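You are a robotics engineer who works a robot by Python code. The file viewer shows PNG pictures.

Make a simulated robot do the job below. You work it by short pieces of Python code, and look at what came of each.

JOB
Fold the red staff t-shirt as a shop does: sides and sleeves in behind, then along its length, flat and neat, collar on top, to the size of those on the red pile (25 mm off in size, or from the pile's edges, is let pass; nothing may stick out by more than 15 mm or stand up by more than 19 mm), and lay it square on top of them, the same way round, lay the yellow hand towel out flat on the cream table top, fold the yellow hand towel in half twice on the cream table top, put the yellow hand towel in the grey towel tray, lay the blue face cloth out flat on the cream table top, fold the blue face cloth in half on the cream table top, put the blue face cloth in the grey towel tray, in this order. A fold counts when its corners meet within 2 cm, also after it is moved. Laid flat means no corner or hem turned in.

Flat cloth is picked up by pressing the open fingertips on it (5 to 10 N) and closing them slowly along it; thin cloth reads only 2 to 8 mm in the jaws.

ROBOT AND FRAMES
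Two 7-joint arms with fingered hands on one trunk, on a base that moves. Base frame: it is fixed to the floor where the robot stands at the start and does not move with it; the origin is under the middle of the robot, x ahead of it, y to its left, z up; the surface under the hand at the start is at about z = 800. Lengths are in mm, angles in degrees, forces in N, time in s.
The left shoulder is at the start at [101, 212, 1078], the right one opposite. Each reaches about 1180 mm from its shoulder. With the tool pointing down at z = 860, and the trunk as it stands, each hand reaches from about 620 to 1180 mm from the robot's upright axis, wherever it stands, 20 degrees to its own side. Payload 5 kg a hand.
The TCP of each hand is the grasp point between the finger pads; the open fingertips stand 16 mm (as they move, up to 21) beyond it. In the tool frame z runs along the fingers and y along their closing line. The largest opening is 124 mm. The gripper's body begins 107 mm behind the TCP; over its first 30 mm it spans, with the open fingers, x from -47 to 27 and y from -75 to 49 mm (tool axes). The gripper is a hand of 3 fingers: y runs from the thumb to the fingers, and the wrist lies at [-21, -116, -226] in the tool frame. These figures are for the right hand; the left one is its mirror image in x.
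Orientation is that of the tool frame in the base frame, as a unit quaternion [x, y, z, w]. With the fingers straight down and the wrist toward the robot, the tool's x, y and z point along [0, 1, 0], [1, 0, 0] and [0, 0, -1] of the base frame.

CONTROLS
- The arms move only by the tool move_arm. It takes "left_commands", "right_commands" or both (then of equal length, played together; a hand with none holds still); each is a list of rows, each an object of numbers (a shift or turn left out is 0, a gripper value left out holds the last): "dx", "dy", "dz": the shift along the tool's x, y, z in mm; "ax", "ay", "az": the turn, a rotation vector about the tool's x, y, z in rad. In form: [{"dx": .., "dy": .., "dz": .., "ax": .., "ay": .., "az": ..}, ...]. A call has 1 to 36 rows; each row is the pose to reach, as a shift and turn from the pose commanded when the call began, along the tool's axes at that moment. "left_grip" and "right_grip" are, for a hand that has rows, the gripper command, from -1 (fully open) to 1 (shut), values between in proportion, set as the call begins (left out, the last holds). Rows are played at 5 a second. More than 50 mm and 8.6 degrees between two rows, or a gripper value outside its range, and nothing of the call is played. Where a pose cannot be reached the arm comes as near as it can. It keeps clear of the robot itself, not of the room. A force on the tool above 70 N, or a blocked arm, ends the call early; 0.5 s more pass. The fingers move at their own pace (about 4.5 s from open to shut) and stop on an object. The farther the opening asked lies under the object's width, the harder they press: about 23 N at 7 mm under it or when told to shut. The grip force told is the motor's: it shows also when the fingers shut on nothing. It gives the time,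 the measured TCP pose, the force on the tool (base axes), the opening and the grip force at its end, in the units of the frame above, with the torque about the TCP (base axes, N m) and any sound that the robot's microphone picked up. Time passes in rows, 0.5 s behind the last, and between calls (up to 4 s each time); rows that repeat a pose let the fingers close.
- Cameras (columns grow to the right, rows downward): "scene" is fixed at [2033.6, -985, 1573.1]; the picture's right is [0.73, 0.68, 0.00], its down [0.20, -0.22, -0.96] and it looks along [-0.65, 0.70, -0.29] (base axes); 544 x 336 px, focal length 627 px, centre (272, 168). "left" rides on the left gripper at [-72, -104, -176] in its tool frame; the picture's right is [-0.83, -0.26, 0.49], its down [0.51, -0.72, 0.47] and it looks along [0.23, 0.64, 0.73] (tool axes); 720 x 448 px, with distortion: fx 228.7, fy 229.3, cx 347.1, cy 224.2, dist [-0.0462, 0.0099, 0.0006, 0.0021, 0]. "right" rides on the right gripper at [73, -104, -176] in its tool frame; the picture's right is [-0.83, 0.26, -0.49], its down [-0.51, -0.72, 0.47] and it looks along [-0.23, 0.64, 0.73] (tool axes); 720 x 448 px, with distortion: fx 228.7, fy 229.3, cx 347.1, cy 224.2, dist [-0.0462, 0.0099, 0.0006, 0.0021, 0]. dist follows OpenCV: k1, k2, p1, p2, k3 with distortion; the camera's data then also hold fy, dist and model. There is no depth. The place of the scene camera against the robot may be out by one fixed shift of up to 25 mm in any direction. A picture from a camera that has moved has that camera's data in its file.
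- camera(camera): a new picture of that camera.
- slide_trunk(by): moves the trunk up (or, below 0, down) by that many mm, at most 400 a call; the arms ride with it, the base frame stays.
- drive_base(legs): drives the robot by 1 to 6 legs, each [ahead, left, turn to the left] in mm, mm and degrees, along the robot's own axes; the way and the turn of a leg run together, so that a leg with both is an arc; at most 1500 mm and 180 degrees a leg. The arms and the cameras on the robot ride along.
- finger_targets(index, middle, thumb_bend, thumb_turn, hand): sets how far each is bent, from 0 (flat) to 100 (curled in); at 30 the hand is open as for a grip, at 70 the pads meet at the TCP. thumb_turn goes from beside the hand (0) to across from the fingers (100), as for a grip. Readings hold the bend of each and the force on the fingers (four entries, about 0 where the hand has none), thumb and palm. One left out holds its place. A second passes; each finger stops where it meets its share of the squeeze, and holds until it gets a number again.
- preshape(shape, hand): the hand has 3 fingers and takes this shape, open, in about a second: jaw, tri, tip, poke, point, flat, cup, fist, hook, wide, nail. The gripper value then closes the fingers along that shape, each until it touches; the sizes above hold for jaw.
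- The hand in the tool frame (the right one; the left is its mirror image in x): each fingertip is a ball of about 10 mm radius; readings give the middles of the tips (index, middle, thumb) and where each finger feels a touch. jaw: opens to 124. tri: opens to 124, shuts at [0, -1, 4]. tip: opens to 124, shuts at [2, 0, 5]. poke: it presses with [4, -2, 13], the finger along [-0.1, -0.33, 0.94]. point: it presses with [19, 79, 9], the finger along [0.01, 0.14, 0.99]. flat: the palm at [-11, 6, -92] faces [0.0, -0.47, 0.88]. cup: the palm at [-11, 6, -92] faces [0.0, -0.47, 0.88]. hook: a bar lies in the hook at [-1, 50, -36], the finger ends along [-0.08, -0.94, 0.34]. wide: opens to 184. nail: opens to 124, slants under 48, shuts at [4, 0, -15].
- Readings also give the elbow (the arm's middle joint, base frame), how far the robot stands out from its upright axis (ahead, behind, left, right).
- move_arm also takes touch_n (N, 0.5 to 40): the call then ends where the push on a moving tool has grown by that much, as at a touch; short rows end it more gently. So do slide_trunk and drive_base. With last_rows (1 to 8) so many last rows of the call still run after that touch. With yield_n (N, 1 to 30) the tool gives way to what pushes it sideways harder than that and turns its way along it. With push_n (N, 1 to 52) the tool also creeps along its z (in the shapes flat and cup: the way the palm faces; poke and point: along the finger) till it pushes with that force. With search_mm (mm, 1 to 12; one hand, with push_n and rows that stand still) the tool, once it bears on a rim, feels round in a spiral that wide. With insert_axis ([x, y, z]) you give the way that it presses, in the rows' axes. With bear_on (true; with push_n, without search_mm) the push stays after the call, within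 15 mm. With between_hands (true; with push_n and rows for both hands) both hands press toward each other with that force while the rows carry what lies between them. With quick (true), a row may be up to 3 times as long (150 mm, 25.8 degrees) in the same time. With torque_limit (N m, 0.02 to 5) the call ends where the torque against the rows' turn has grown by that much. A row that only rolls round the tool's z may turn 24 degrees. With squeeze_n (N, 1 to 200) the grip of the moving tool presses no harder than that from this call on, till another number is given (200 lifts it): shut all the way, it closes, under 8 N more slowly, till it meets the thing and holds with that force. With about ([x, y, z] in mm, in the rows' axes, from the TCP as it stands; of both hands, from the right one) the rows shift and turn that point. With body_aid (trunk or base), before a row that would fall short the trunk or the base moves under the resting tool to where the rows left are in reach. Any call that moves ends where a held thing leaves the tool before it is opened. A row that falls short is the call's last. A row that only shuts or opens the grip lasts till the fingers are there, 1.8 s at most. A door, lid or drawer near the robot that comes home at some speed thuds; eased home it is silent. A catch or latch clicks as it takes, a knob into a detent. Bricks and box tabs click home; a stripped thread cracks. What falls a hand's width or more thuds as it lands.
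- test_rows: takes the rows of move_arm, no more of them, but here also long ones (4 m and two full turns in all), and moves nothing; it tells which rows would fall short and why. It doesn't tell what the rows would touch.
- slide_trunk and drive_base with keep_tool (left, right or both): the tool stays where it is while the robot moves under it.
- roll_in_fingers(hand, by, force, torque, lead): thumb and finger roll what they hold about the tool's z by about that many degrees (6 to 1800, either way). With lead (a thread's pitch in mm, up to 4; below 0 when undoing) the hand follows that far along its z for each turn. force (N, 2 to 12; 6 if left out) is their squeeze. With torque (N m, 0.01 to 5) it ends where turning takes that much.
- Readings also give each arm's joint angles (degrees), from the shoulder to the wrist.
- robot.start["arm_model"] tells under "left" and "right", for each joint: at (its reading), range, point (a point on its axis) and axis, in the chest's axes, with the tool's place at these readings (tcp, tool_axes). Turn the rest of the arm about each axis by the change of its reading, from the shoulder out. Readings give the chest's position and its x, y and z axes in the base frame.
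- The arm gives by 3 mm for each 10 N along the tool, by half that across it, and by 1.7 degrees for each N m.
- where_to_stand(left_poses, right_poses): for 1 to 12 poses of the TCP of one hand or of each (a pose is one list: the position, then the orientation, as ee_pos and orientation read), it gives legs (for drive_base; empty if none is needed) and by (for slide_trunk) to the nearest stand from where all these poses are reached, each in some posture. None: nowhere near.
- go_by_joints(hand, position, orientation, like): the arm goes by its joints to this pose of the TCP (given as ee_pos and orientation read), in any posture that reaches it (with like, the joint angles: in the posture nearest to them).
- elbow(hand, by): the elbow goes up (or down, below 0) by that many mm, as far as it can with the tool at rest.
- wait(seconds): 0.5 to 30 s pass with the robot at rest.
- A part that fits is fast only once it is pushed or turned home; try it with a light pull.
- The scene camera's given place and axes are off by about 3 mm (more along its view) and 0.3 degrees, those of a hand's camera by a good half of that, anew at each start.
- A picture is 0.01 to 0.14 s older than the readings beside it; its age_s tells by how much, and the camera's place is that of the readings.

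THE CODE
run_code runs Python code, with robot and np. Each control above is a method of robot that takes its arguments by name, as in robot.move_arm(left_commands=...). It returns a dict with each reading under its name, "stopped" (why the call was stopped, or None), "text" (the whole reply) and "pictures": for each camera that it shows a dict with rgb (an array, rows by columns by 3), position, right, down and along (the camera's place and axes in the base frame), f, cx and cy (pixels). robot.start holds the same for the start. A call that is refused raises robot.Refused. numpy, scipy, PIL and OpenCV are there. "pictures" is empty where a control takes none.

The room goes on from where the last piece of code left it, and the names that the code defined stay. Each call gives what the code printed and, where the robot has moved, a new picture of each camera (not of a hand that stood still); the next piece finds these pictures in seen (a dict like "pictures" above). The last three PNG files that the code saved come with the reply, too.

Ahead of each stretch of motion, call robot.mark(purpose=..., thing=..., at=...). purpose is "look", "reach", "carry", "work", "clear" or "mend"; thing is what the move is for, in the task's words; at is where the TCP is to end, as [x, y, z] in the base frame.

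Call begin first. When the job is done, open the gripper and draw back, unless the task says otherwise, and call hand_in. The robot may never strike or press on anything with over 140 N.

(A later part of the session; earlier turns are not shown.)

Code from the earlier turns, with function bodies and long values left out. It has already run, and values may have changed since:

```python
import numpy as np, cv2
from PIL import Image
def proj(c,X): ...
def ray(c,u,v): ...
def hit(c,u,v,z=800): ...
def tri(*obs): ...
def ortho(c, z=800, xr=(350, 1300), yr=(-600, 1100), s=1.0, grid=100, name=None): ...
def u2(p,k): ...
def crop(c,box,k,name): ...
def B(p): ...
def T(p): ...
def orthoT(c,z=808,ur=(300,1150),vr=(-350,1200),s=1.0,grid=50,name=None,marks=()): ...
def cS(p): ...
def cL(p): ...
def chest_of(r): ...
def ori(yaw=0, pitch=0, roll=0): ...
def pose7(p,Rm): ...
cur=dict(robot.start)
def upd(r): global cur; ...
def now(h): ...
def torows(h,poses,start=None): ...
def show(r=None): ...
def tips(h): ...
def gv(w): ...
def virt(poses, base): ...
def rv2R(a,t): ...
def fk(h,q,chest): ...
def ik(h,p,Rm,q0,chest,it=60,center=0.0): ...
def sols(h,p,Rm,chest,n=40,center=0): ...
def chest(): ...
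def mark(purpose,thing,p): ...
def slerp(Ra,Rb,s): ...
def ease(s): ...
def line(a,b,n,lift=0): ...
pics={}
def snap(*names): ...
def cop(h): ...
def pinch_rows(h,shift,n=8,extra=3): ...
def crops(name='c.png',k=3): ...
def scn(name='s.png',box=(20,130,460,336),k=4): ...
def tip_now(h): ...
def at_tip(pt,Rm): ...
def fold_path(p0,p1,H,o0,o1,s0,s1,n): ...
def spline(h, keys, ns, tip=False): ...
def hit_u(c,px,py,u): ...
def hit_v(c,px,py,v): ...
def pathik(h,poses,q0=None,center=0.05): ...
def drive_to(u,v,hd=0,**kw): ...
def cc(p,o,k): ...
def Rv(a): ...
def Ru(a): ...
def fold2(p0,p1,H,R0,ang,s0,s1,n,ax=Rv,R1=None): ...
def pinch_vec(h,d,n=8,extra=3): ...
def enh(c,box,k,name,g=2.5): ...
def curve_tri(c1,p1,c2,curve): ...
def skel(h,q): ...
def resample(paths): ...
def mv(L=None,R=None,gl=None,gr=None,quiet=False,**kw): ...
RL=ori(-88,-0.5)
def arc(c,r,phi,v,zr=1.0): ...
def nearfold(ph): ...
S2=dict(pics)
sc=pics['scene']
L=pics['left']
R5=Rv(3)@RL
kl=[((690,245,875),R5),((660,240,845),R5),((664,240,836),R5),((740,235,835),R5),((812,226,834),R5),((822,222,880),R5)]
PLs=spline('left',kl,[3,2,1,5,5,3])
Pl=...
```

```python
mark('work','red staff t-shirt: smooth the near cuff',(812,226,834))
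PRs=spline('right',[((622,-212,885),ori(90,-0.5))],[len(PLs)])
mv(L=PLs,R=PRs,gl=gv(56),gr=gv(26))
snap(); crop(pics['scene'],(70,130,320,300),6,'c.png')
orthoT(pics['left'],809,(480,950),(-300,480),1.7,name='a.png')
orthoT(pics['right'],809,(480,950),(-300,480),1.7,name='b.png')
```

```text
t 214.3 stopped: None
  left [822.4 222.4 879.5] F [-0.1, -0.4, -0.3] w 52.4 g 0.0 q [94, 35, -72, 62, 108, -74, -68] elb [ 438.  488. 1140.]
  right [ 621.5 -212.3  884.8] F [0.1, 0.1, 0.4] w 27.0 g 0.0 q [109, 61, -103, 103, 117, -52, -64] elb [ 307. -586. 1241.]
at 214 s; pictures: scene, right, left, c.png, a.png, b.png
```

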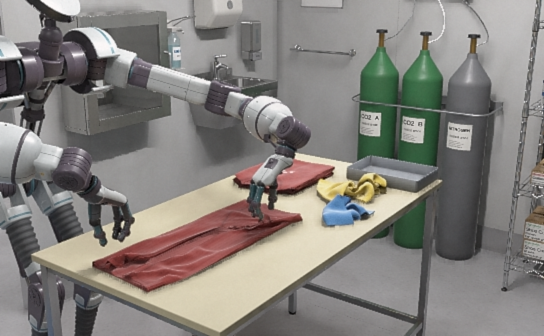

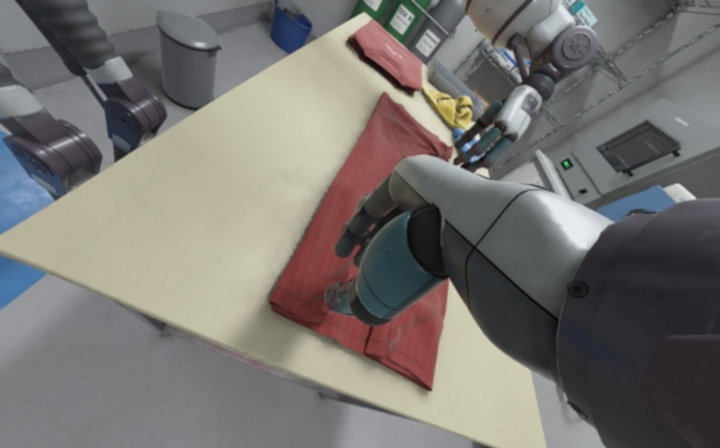

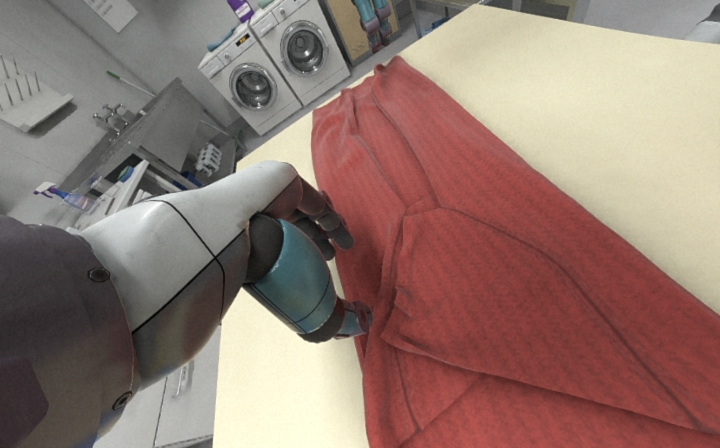

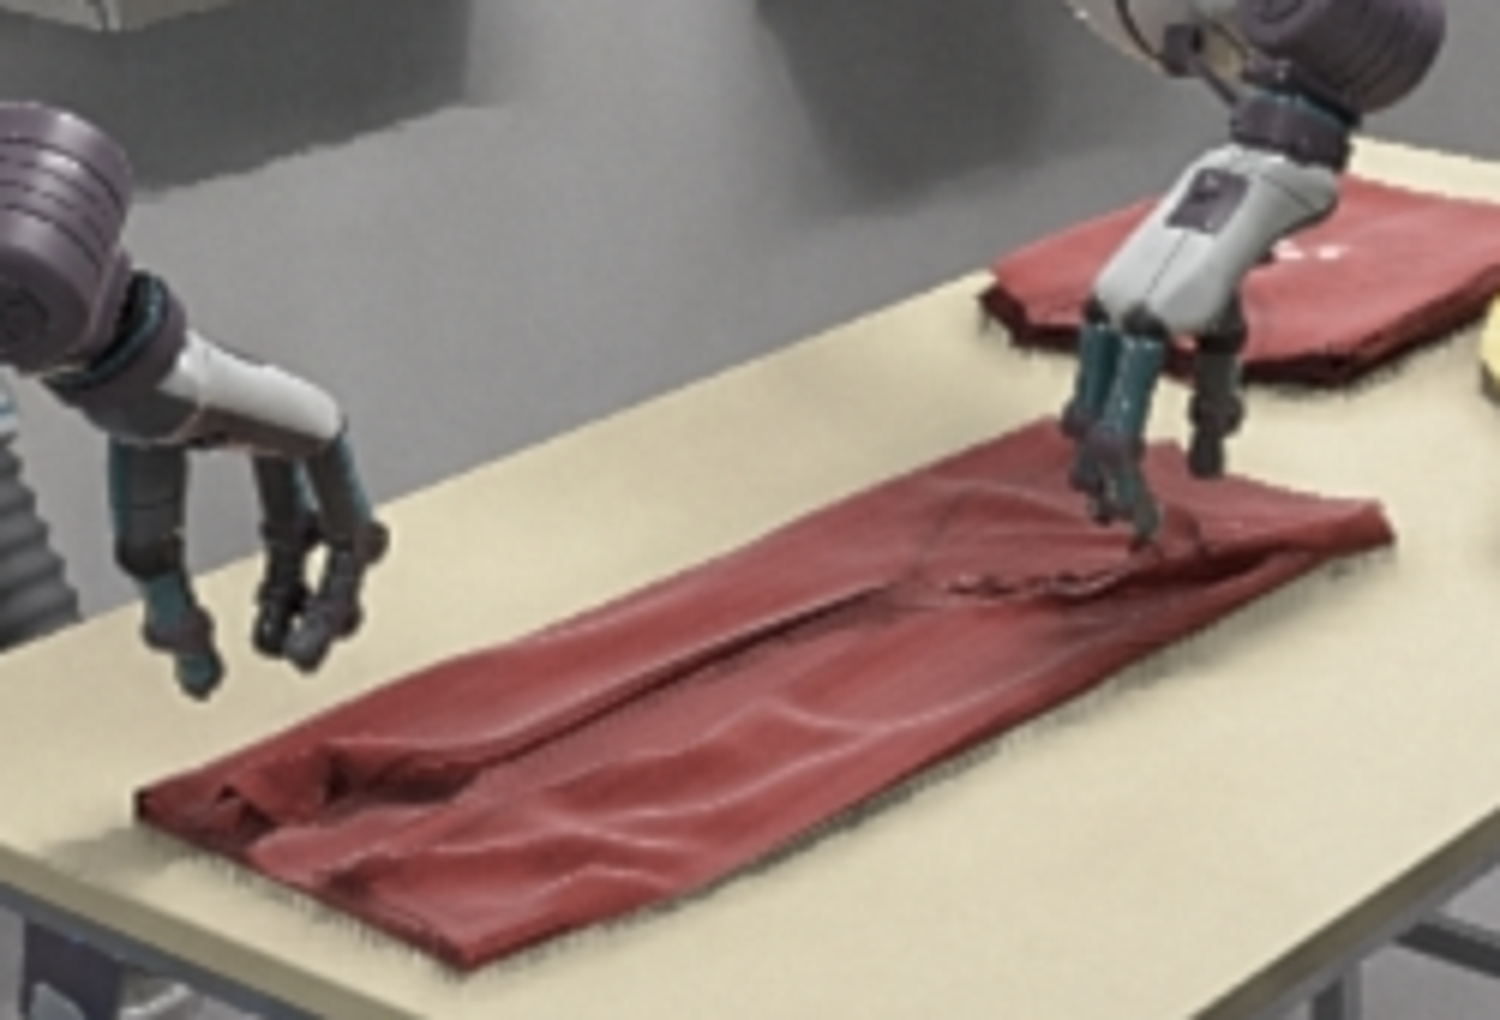

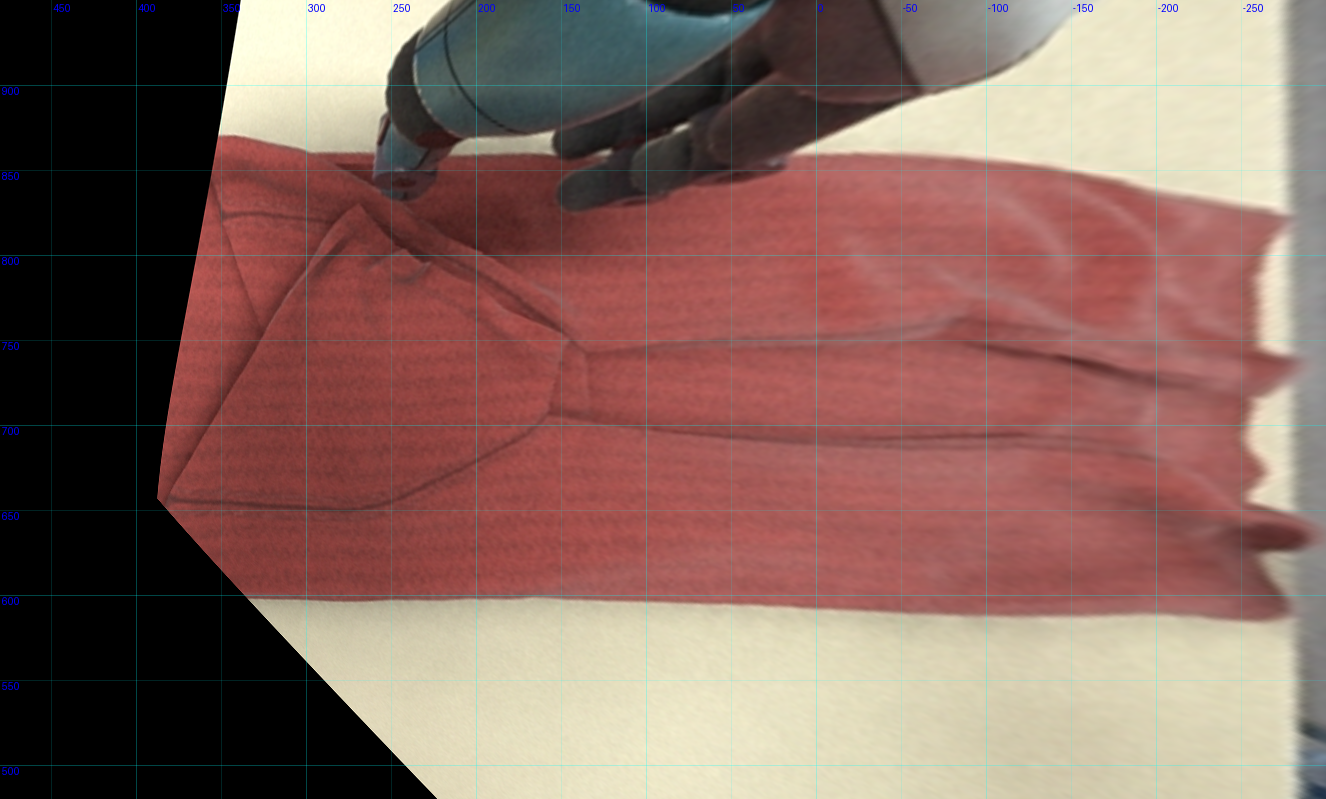

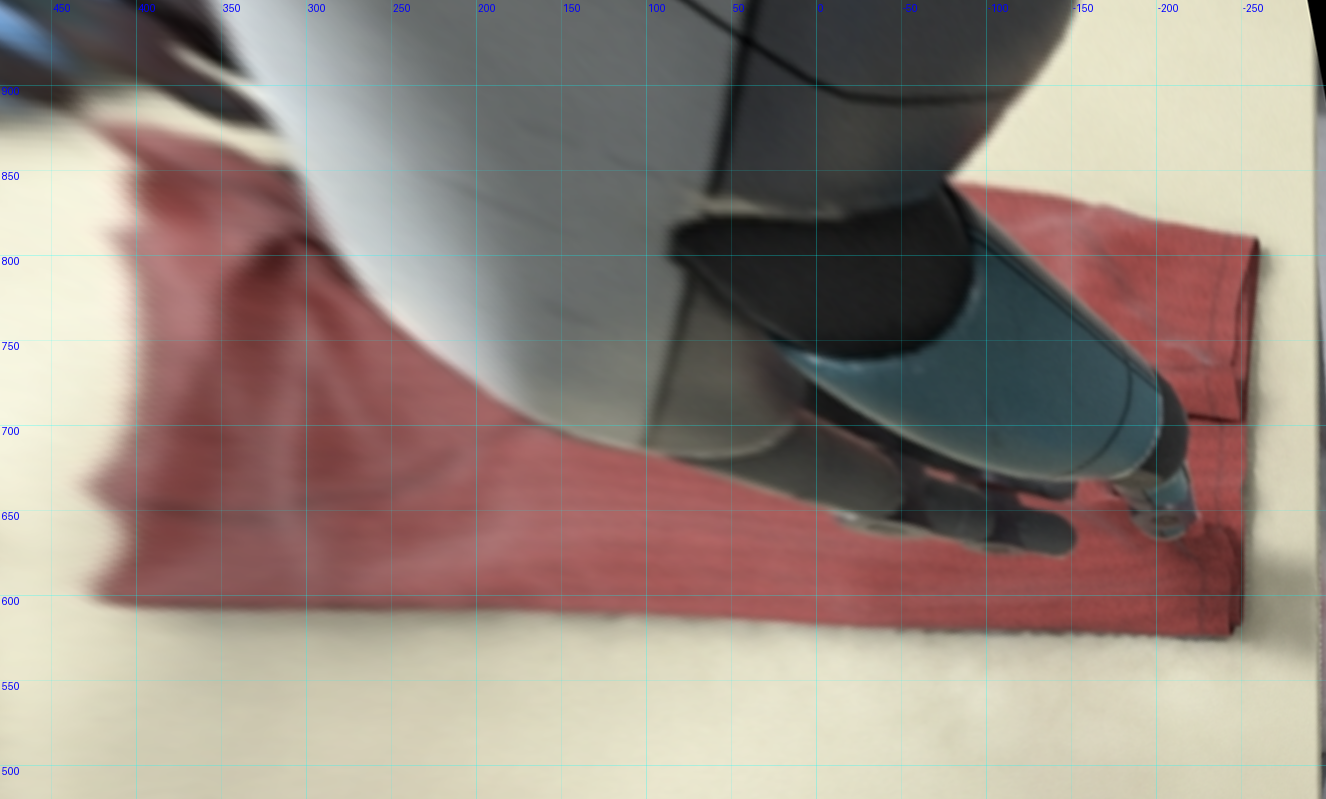

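```python
S3=dict(pics)
crop(pics['scene'],(230,190,310,240),14,'a.png')
enh(S2['left'],(270,290,420,448),6,'b.png',2)
crop(pics['right'],(360,80,480,180),9,'c.png')
```

```text
at 214 s; pictures: a.png, b.png, c.png
```

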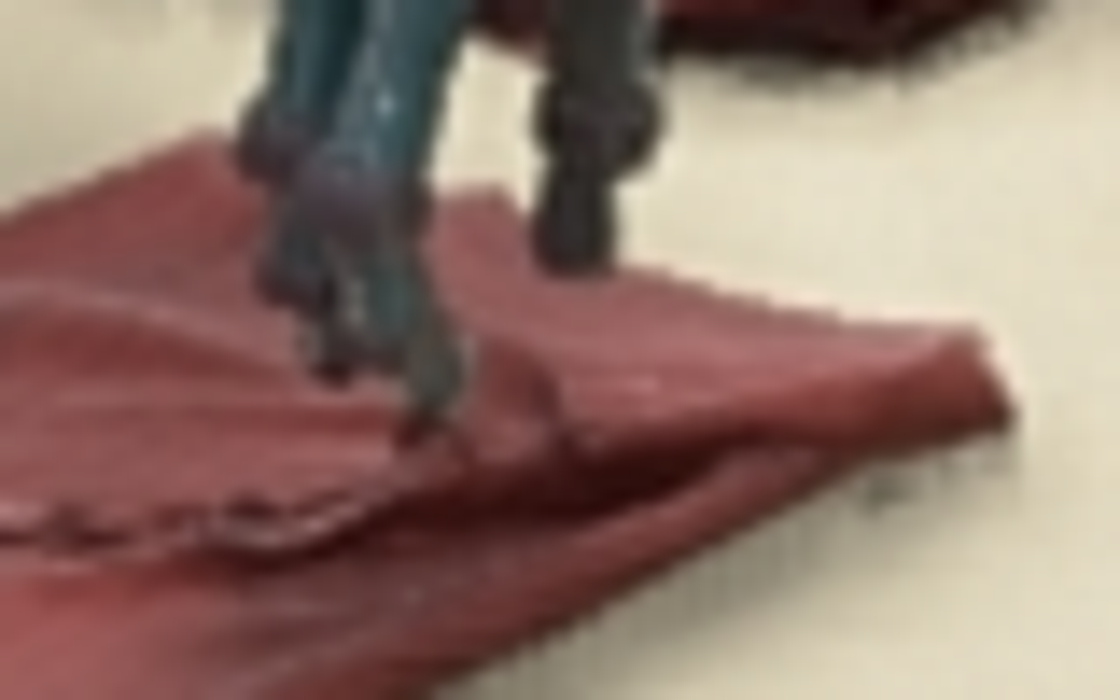

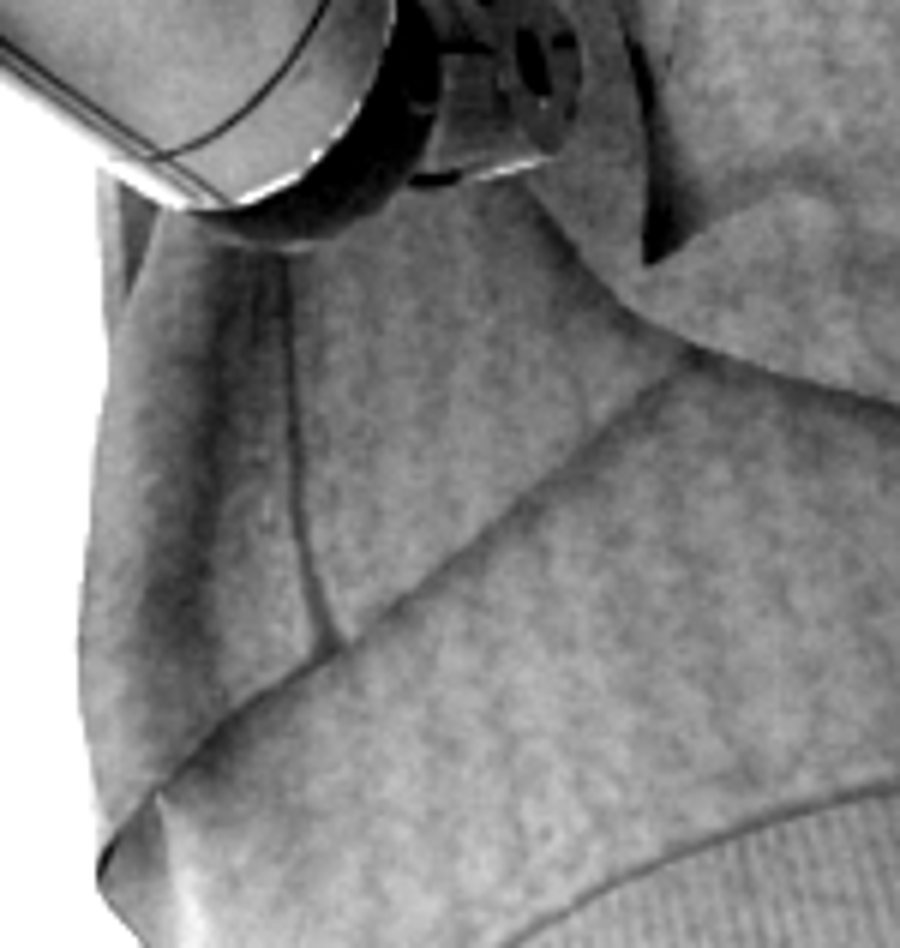

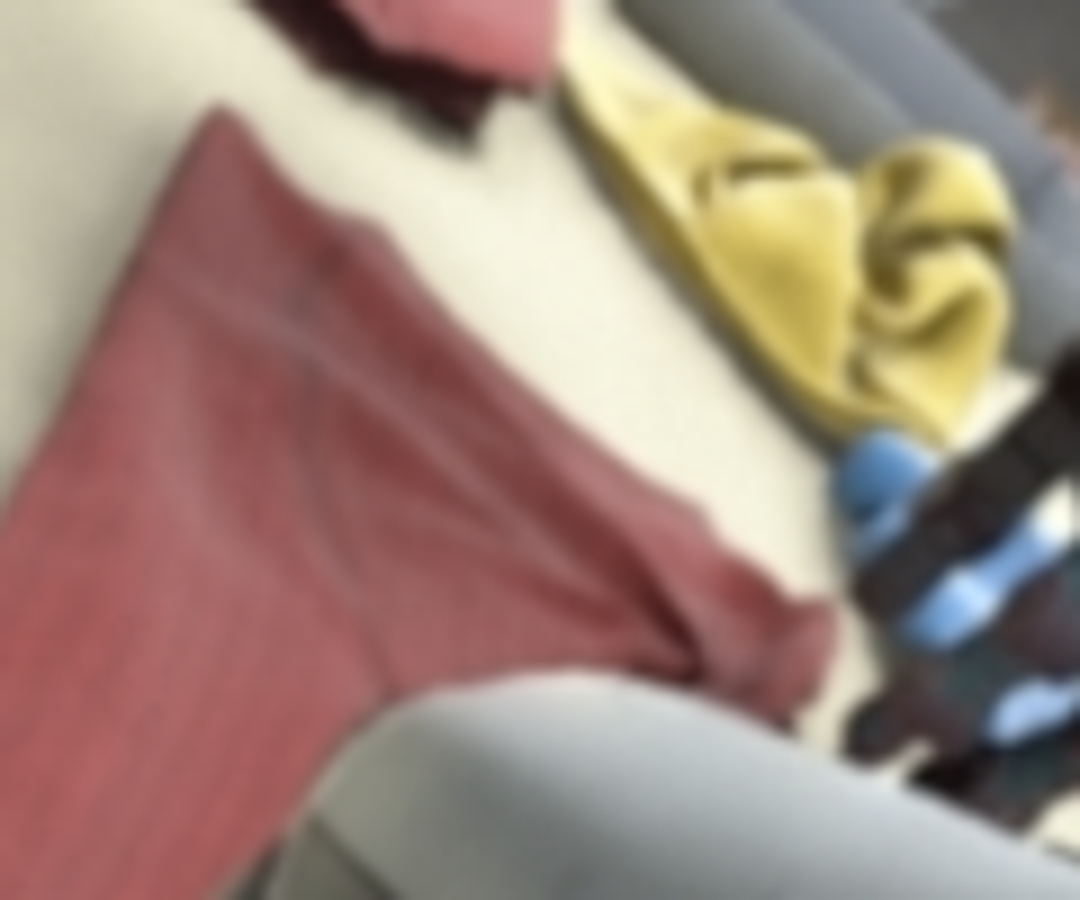

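```python
mark('reach','red staff t-shirt: hem corners',(772,-222,822))
RLv=ori(-90,-0.5); RRv=ori(90,-0.5)
PL=spline('left',[((800,0,905),RLv),((772,-220,862),RLv)],[7,8])
PR=spline('right',[((615,-215,860),RRv)],[15])
mv(L=PL,R=PR,gl=gv(27))
snap(); S4=dict(pics)
orthoT(pics['left'],809,(540,880),(-300,-100),3,name='a.png',marks=list(tips('left'))+list(tips('right')))
orthoT(pics['right'],809,(540,880),(-300,-100),3,name='b.png',marks=list(tips('left'))+list(tips('right')))
I=Image.new('RGB',(1200,1020)); I.paste(Image.open('a.png'),(0,0)); I.paste(Image.open('b.png'),(600,0)); I.save('h.png')
import os; os.remove('a.png'); os.remove('b.png')
```

```text
t 217.7 stopped: None
  left [ 771.2 -220.4  864.2] F [-0.4, -0.4, -0.2] w 28.7 g 0.0 q [96, 3, -81, 58, 95, -58, -44] elb [ 506.  231. 1129.]
  right [ 615.4 -215.4  859.4] F [0.2, 0.4, 0.5] w 27.0 g 0.0 q [106, 61, -103, 102, 116, -50, -65] elb [ 306. -585. 1231.]
at 218 s; pictures: scene, right, left, h.png
```

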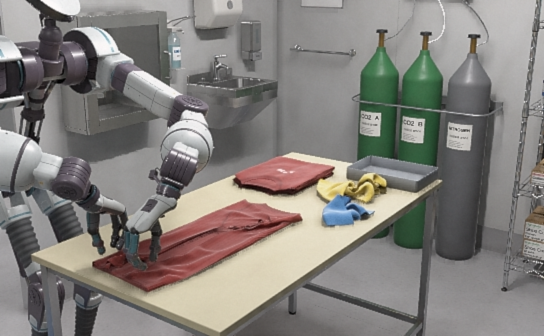

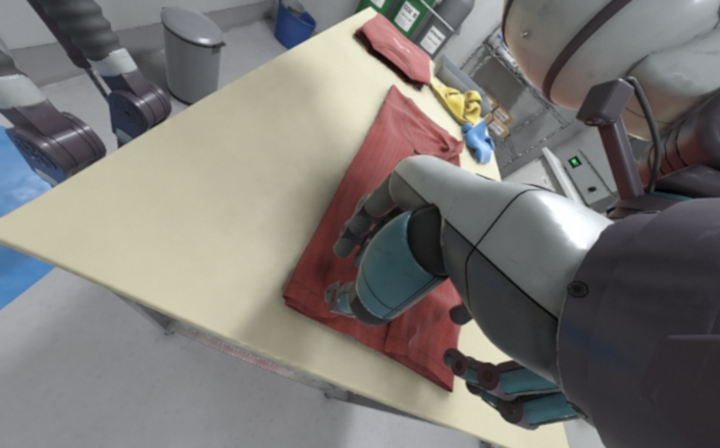

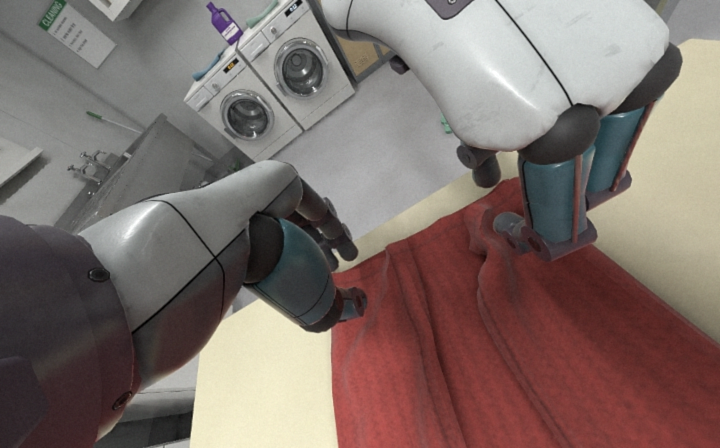

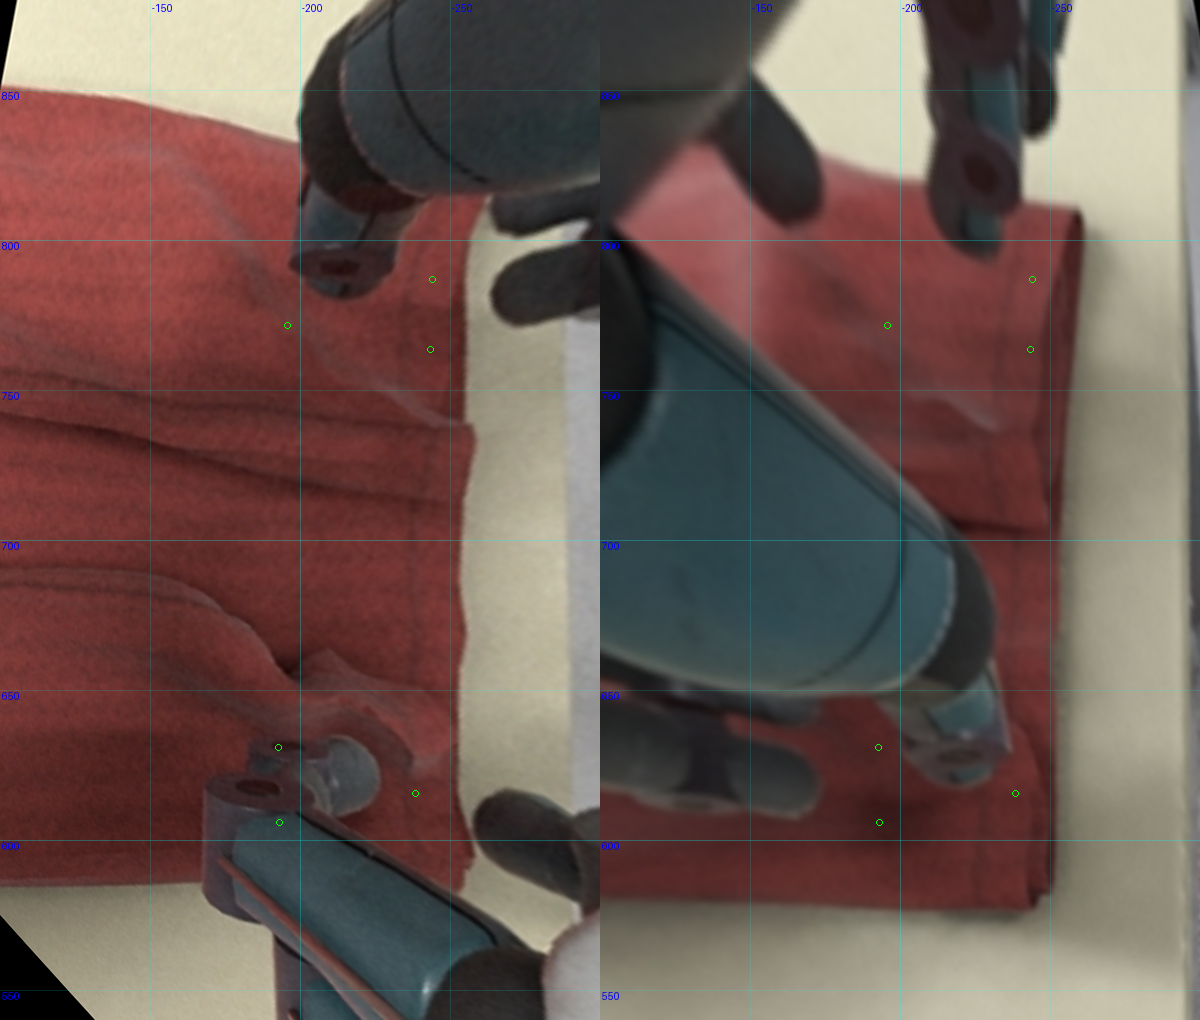

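```python
mv(L=spline('left',[((772,-221,828),RLv)],[4]),R=spline('right',[((613,-216,828),RRv)],[4]),quiet=True)
mv(L=pinch_vec('left',(0,0,0),4,2),R=pinch_vec('right',(0,0,0),4,2),push_n=7)
mv(L=pinch_vec('left',(0,13,0),7,2),R=pinch_vec('right',(0,13,0),7,2),gl=1,gr=1,push_n=7)
snap(); crop(pics['scene'],(70,200,220,300),8,'c.png'); crops('a.png')
```

```text
t 220.5 stopped: None
  left [ 772.4 -220.9  821.4] F [0.5, -1.1, 7.0] w 26.4 g 0.0 q [93, 2, -81, 54, 94, -56, -48] elb [ 497.  217. 1106.]
  right [ 612.2 -215.6  819.7] F [0.7, 0.3, 5.7] w 27.4 g 0.0 q [103, 60, -104, 100, 116, -48, -67] elb [ 311. -579. 1216.]
t 222.8 stopped: None
  left [ 772.6 -208.7  821.8] F [1.1, -1.4, 6.8] w 0.0 g 23.4 q [92, 3, -81, 55, 94, -57, -47] elb [ 496.  228. 1105.]
  right [ 611.8 -202.5  820. ] F [-0.9, -0.1, 5.5] w 0.0 g 23.2 q [103, 59, -104, 100, 115, -47, -66] elb [ 316. -575. 1214.]
at 223 s; pictures: scene, right, left, c.png, a.png
```

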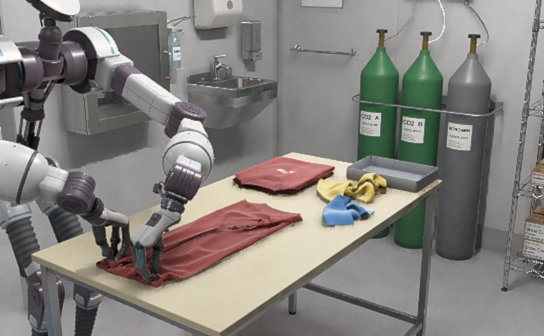

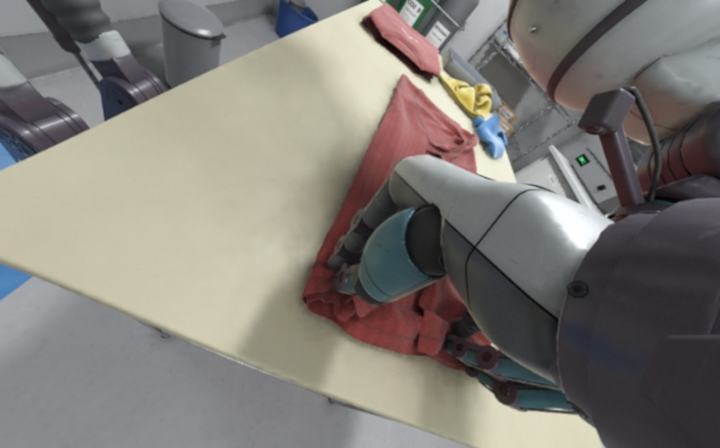

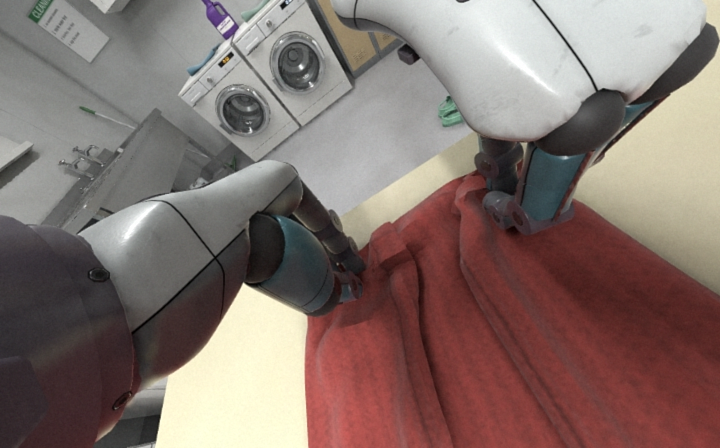

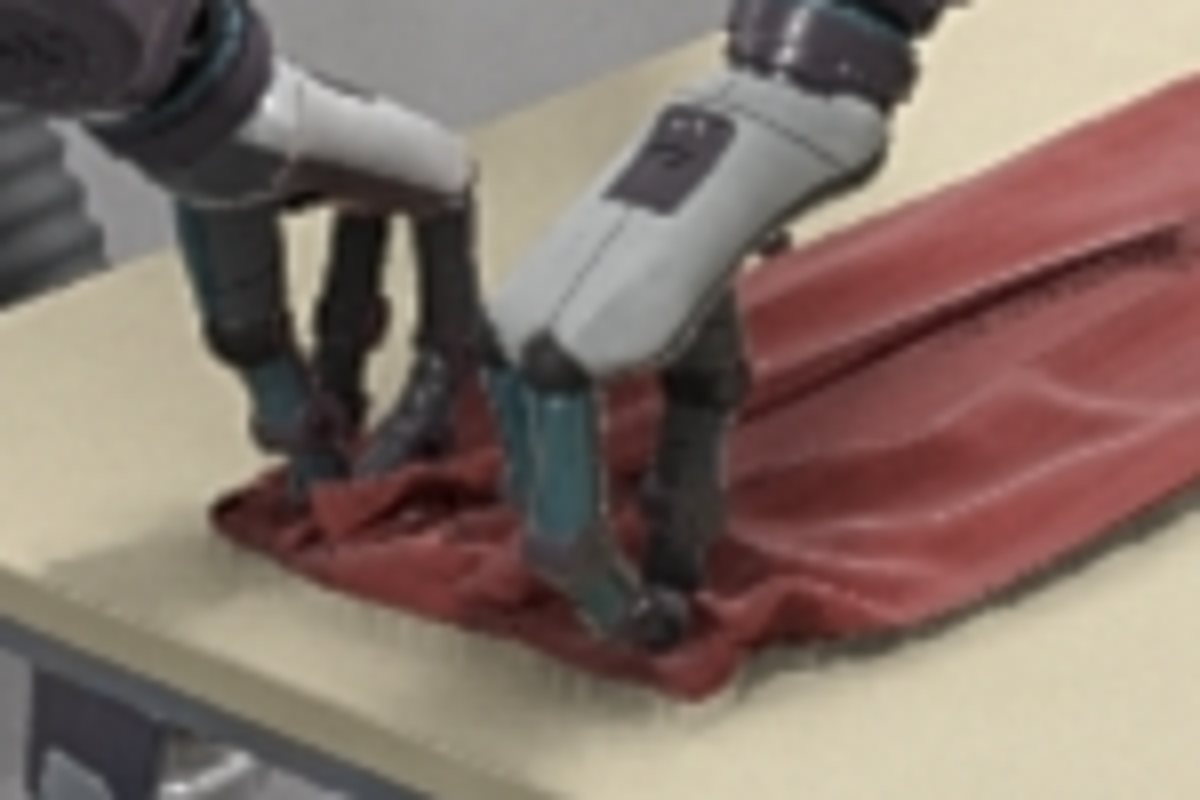

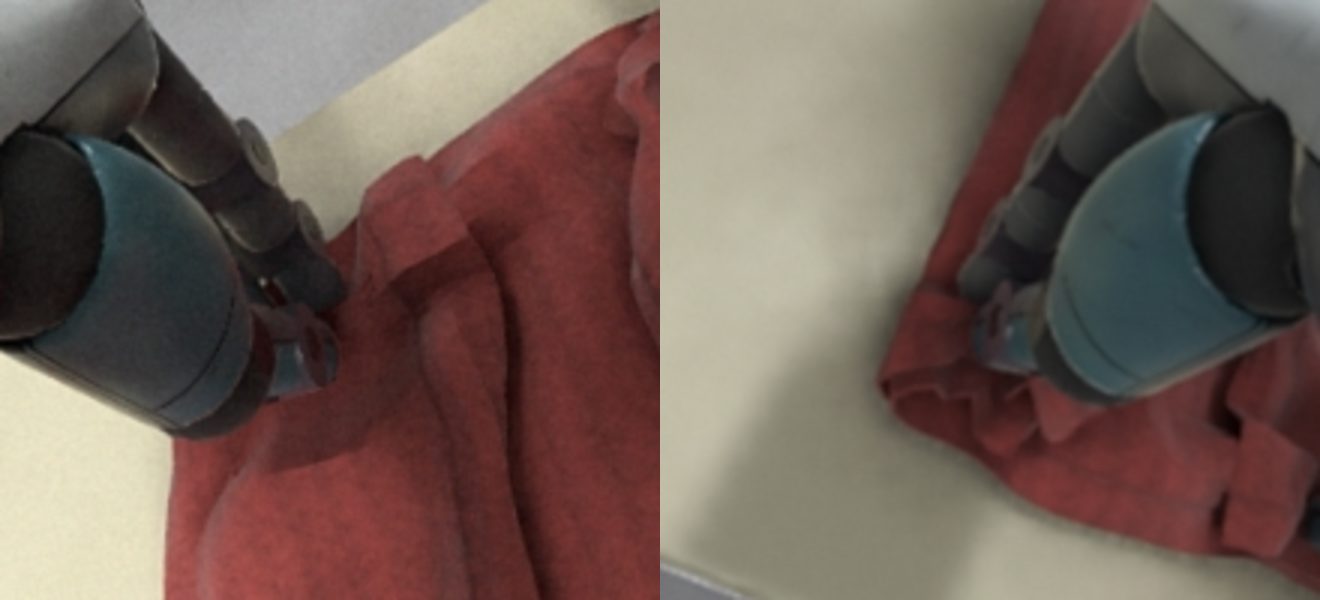

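```python
mark('work','red staff t-shirt: fold along its length',(811,320,842))
l0=tip_now('left'); r0=tip_now('right'); l1=np.array([811,314,834.]); r1=np.array([640,318,834.])
def lf(s0,s1,n): return fold2(l0,l1,225,RLv,-32,s0,s1,n,ax=Ru),fold2(r0,r1,225,RRv,-32,s0,s1,n,ax=Ru)
PL,PR=lf(0,1,30)
t=robot.test_rows(left_commands=torows('left',PL),right_commands=torows('right',PR)); print(t['text'])
PL,PR=lf(0,0.2,9)
mv(L=PL,R=PR)
snap(); crop(pics['scene'],(70,150,320,300),6,'c.png')
```

```text
every row is in reach
left fingertips at the last pose, as now bent (base frame): [[758.0, 411.0, 841.0], [783.0, 414.0, 841.0], [766.0, 429.0, 832.0]]
right fingertips at the last pose, as now bent (base frame): [[586.0, 402.0, 834.0], [612.0, 403.0, 836.0], [600.0, 393.0, 843.0]]
t 225.4 stopped: None
  left [ 777.7 -145.9  952.6] F [-0.3, -0.1, -0.8] w 0.0 g 23.5 q [97, 14, -74, 69, 99, -62, -44] elb [ 503.  320. 1144.]
  right [ 616.3 -140.9  953.3] F [0.2, 0.2, 0.1] w 0.0 g 22.6 q [116, 55, -103, 108, 109, -56, -45] elb [ 350. -555. 1277.]
at 226 s; pictures: scene, right, left, c.png
```

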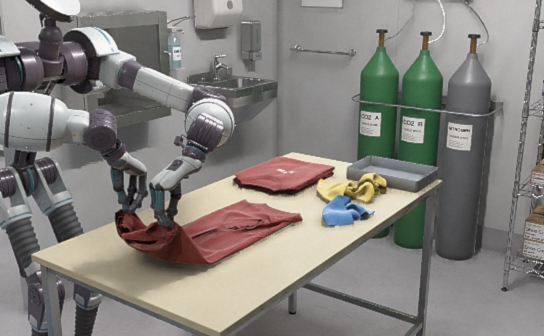

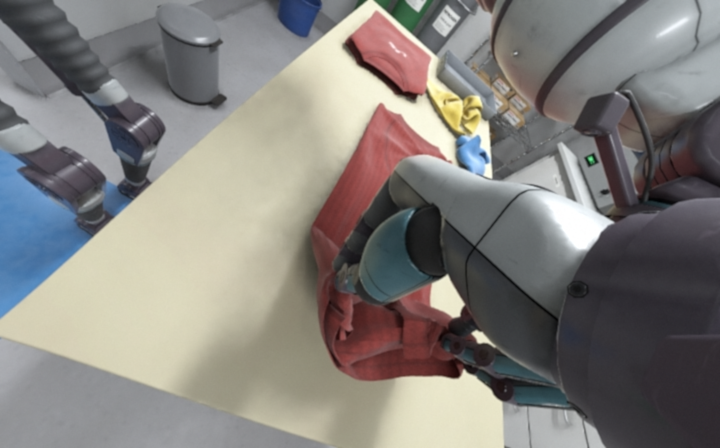

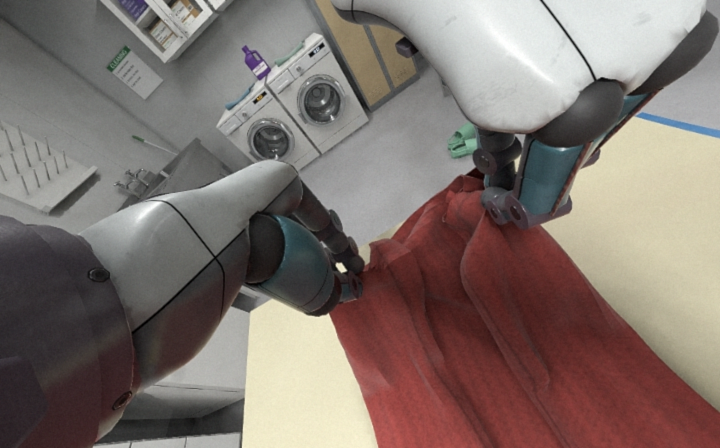

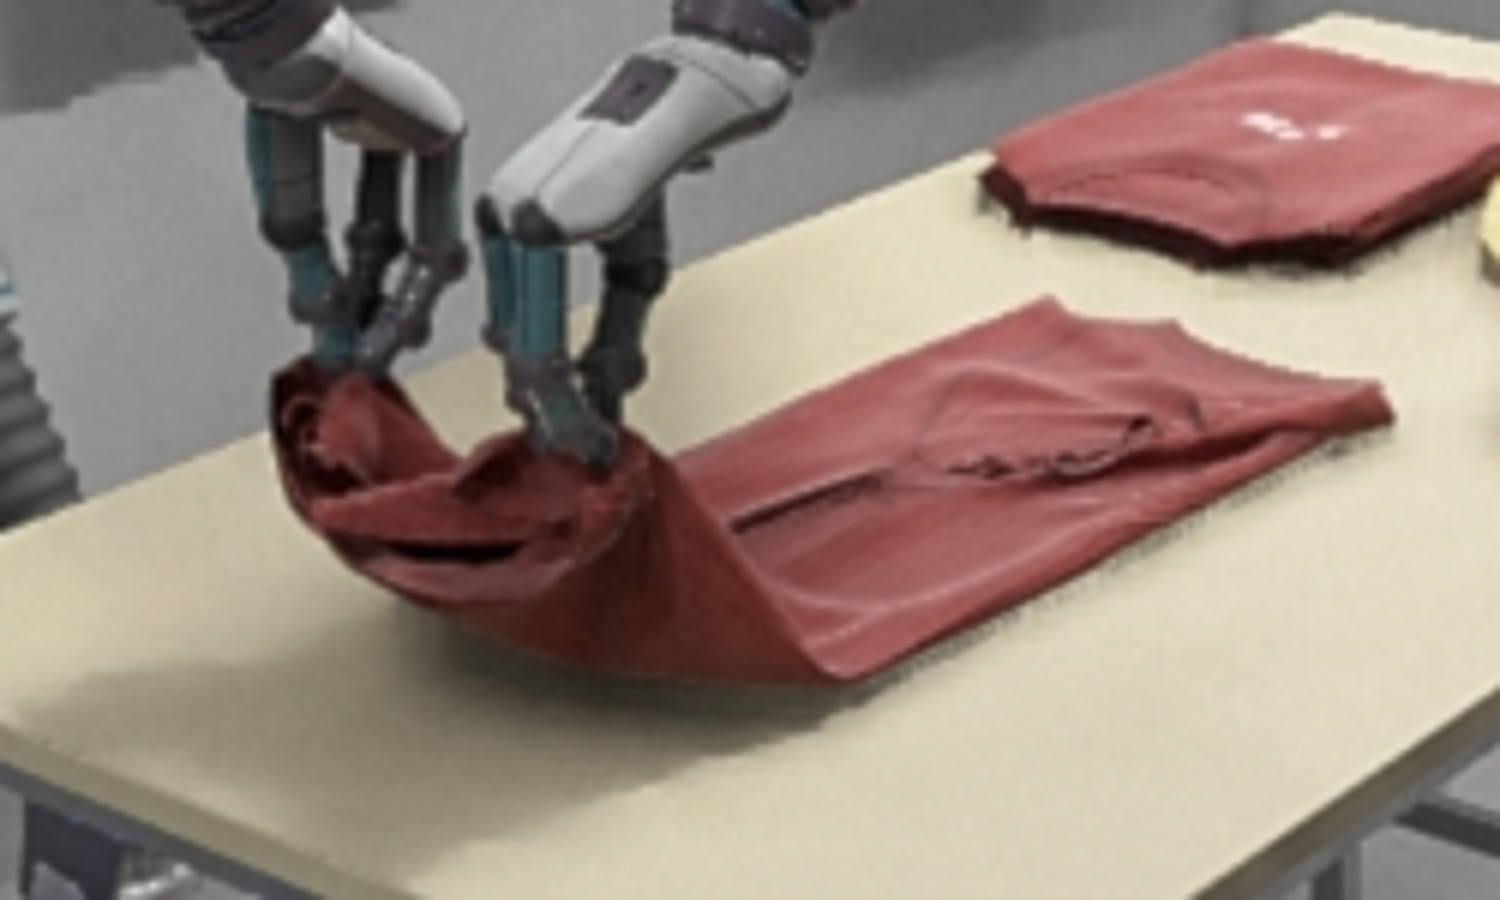

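```python
crop(pics['right'],(290,220,490,400),6,'a.png')
crop(pics['left'],(310,150,600,400),4,'b.png')
crop(pics['scene'],(105,195,225,275),10,'c.png')
```

```text
at 226 s; pictures: a.png, b.png, c.png
```

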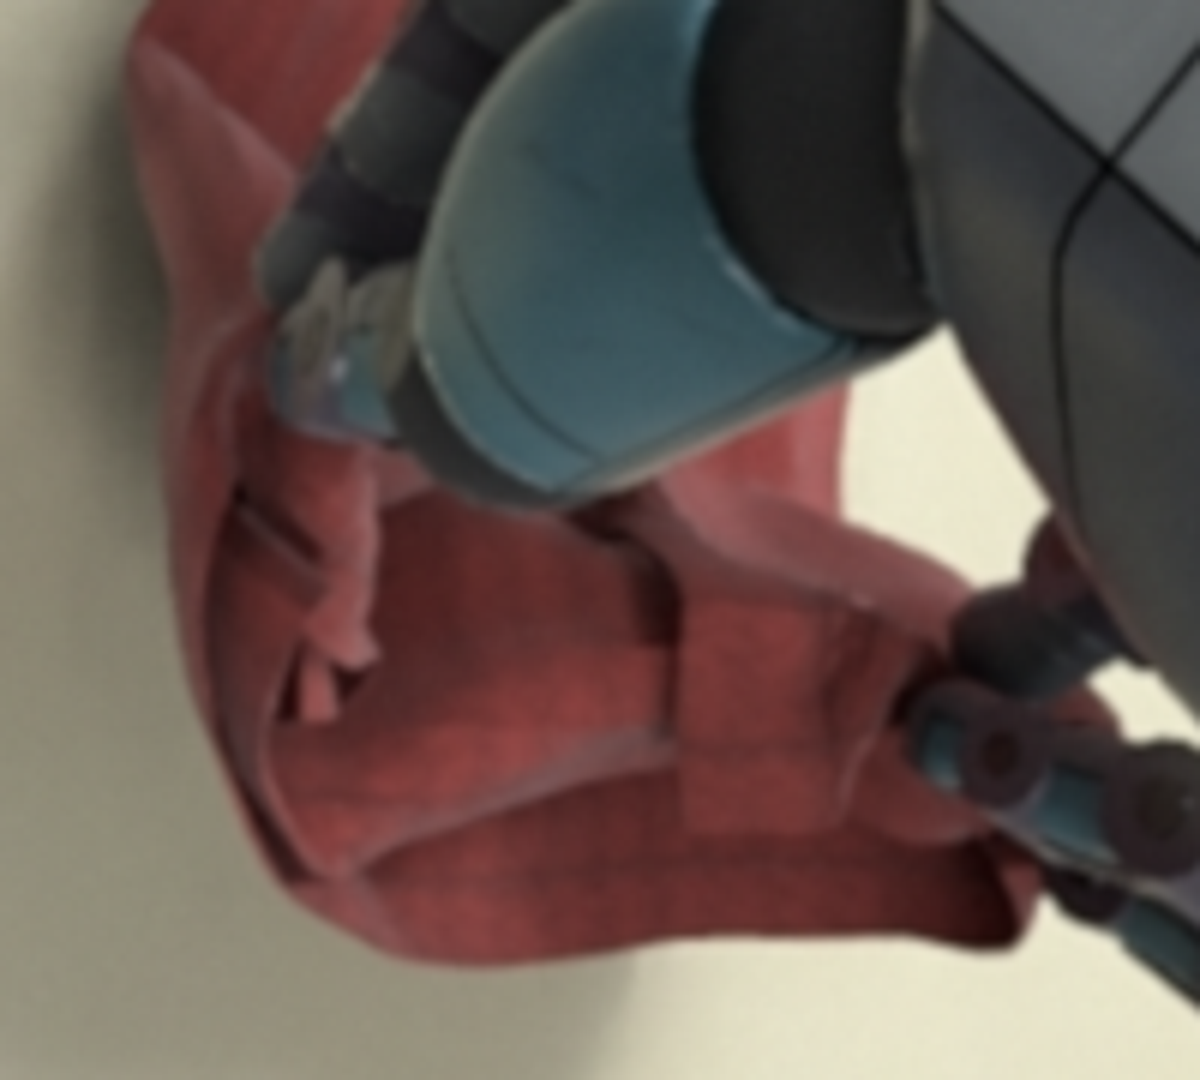

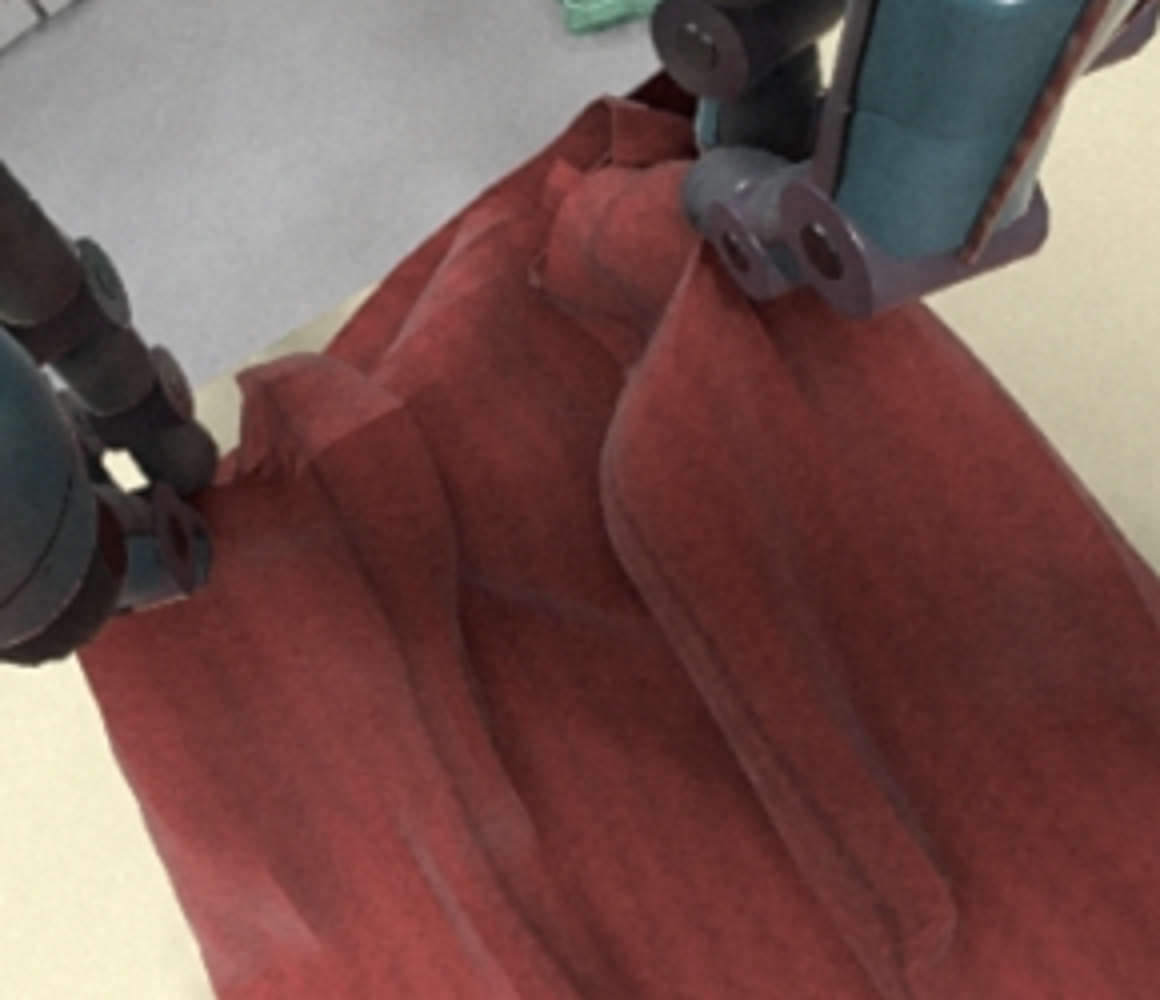

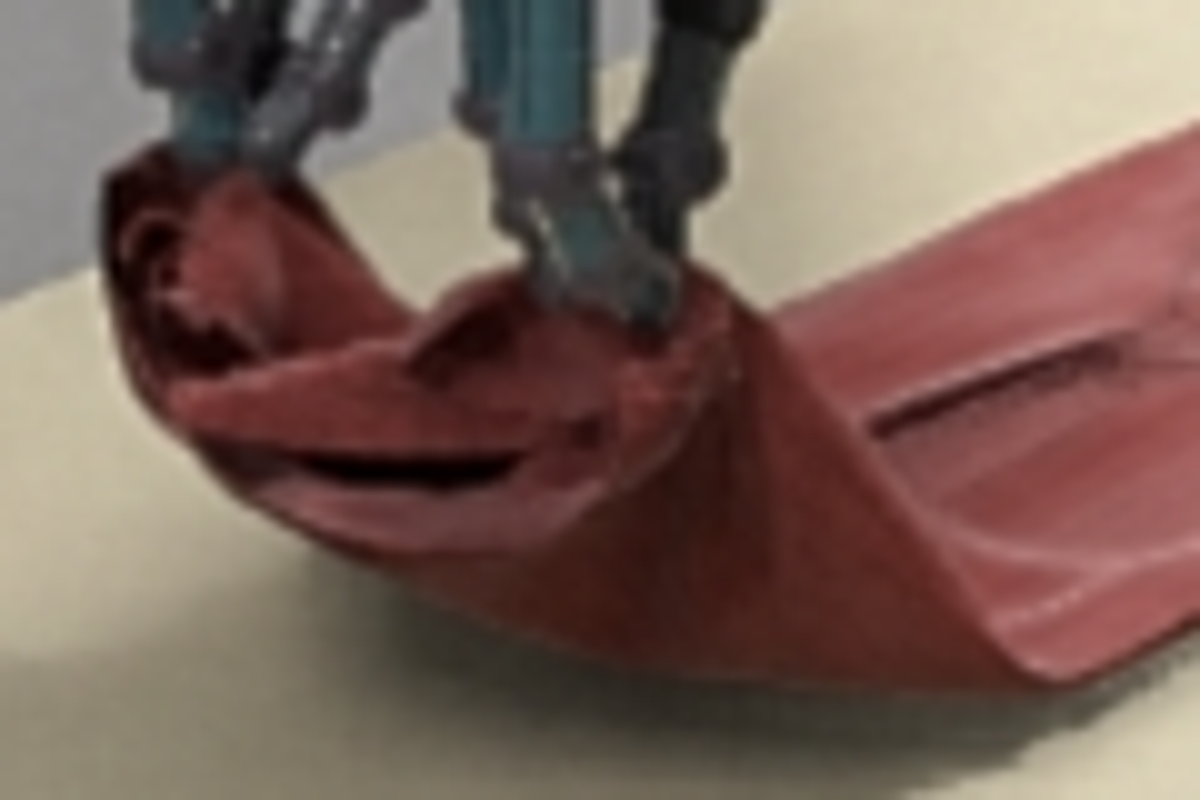

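```python
mark('mend','red staff t-shirt: lay the hem back and pinch deeper',(805,-212,832))
kl=[at_tip((792,-178,885),Ru(-3)@RLv),at_tip((803,-205,842),RLv),at_tip((806,-212,820),RLv)]
kr=[at_tip((618,-174,885),Ru(-3)@RRv),at_tip((621,-200,842),RRv),at_tip((622,-207,820),RRv)]
mv(L=spline('left',kl,[3,3,3]),R=spline('right',kr,[3,3,3]))
snap(); crop(pics['scene'],(70,170,320,300),6,'c.png')
orthoT(pics['left'],809,(540,880),(-300,-100),3,name='a.png')
orthoT(pics['right'],809,(540,880),(-300,-100),3,name='b.png')
I=Image.new('RGB',(1200,1020)); I.paste(Image.open('a.png'),(0,0)); I.paste(Image.open('b.png'),(600,0)); I.save('h.png')
os.remove('a.png'); os.remove('b.png')
```

```text
t 227.9 stopped: None
  left [ 806.3 -211.7  831.1] F [-0.2, -0.1, -0.3] w 0.0 g 22.8 q [94, -1, -78, 46, 96, -60, -53] elb [ 499.  194. 1115.]
  right [ 621.8 -206.9  831.4] F [-0.1, 0.5, 0.7] w 0.0 g 23.3 q [104, 59, -103, 100, 116, -48, -66] elb [ 317. -576. 1217.]
at 228 s; pictures: scene, right, left, c.png, h.png
```

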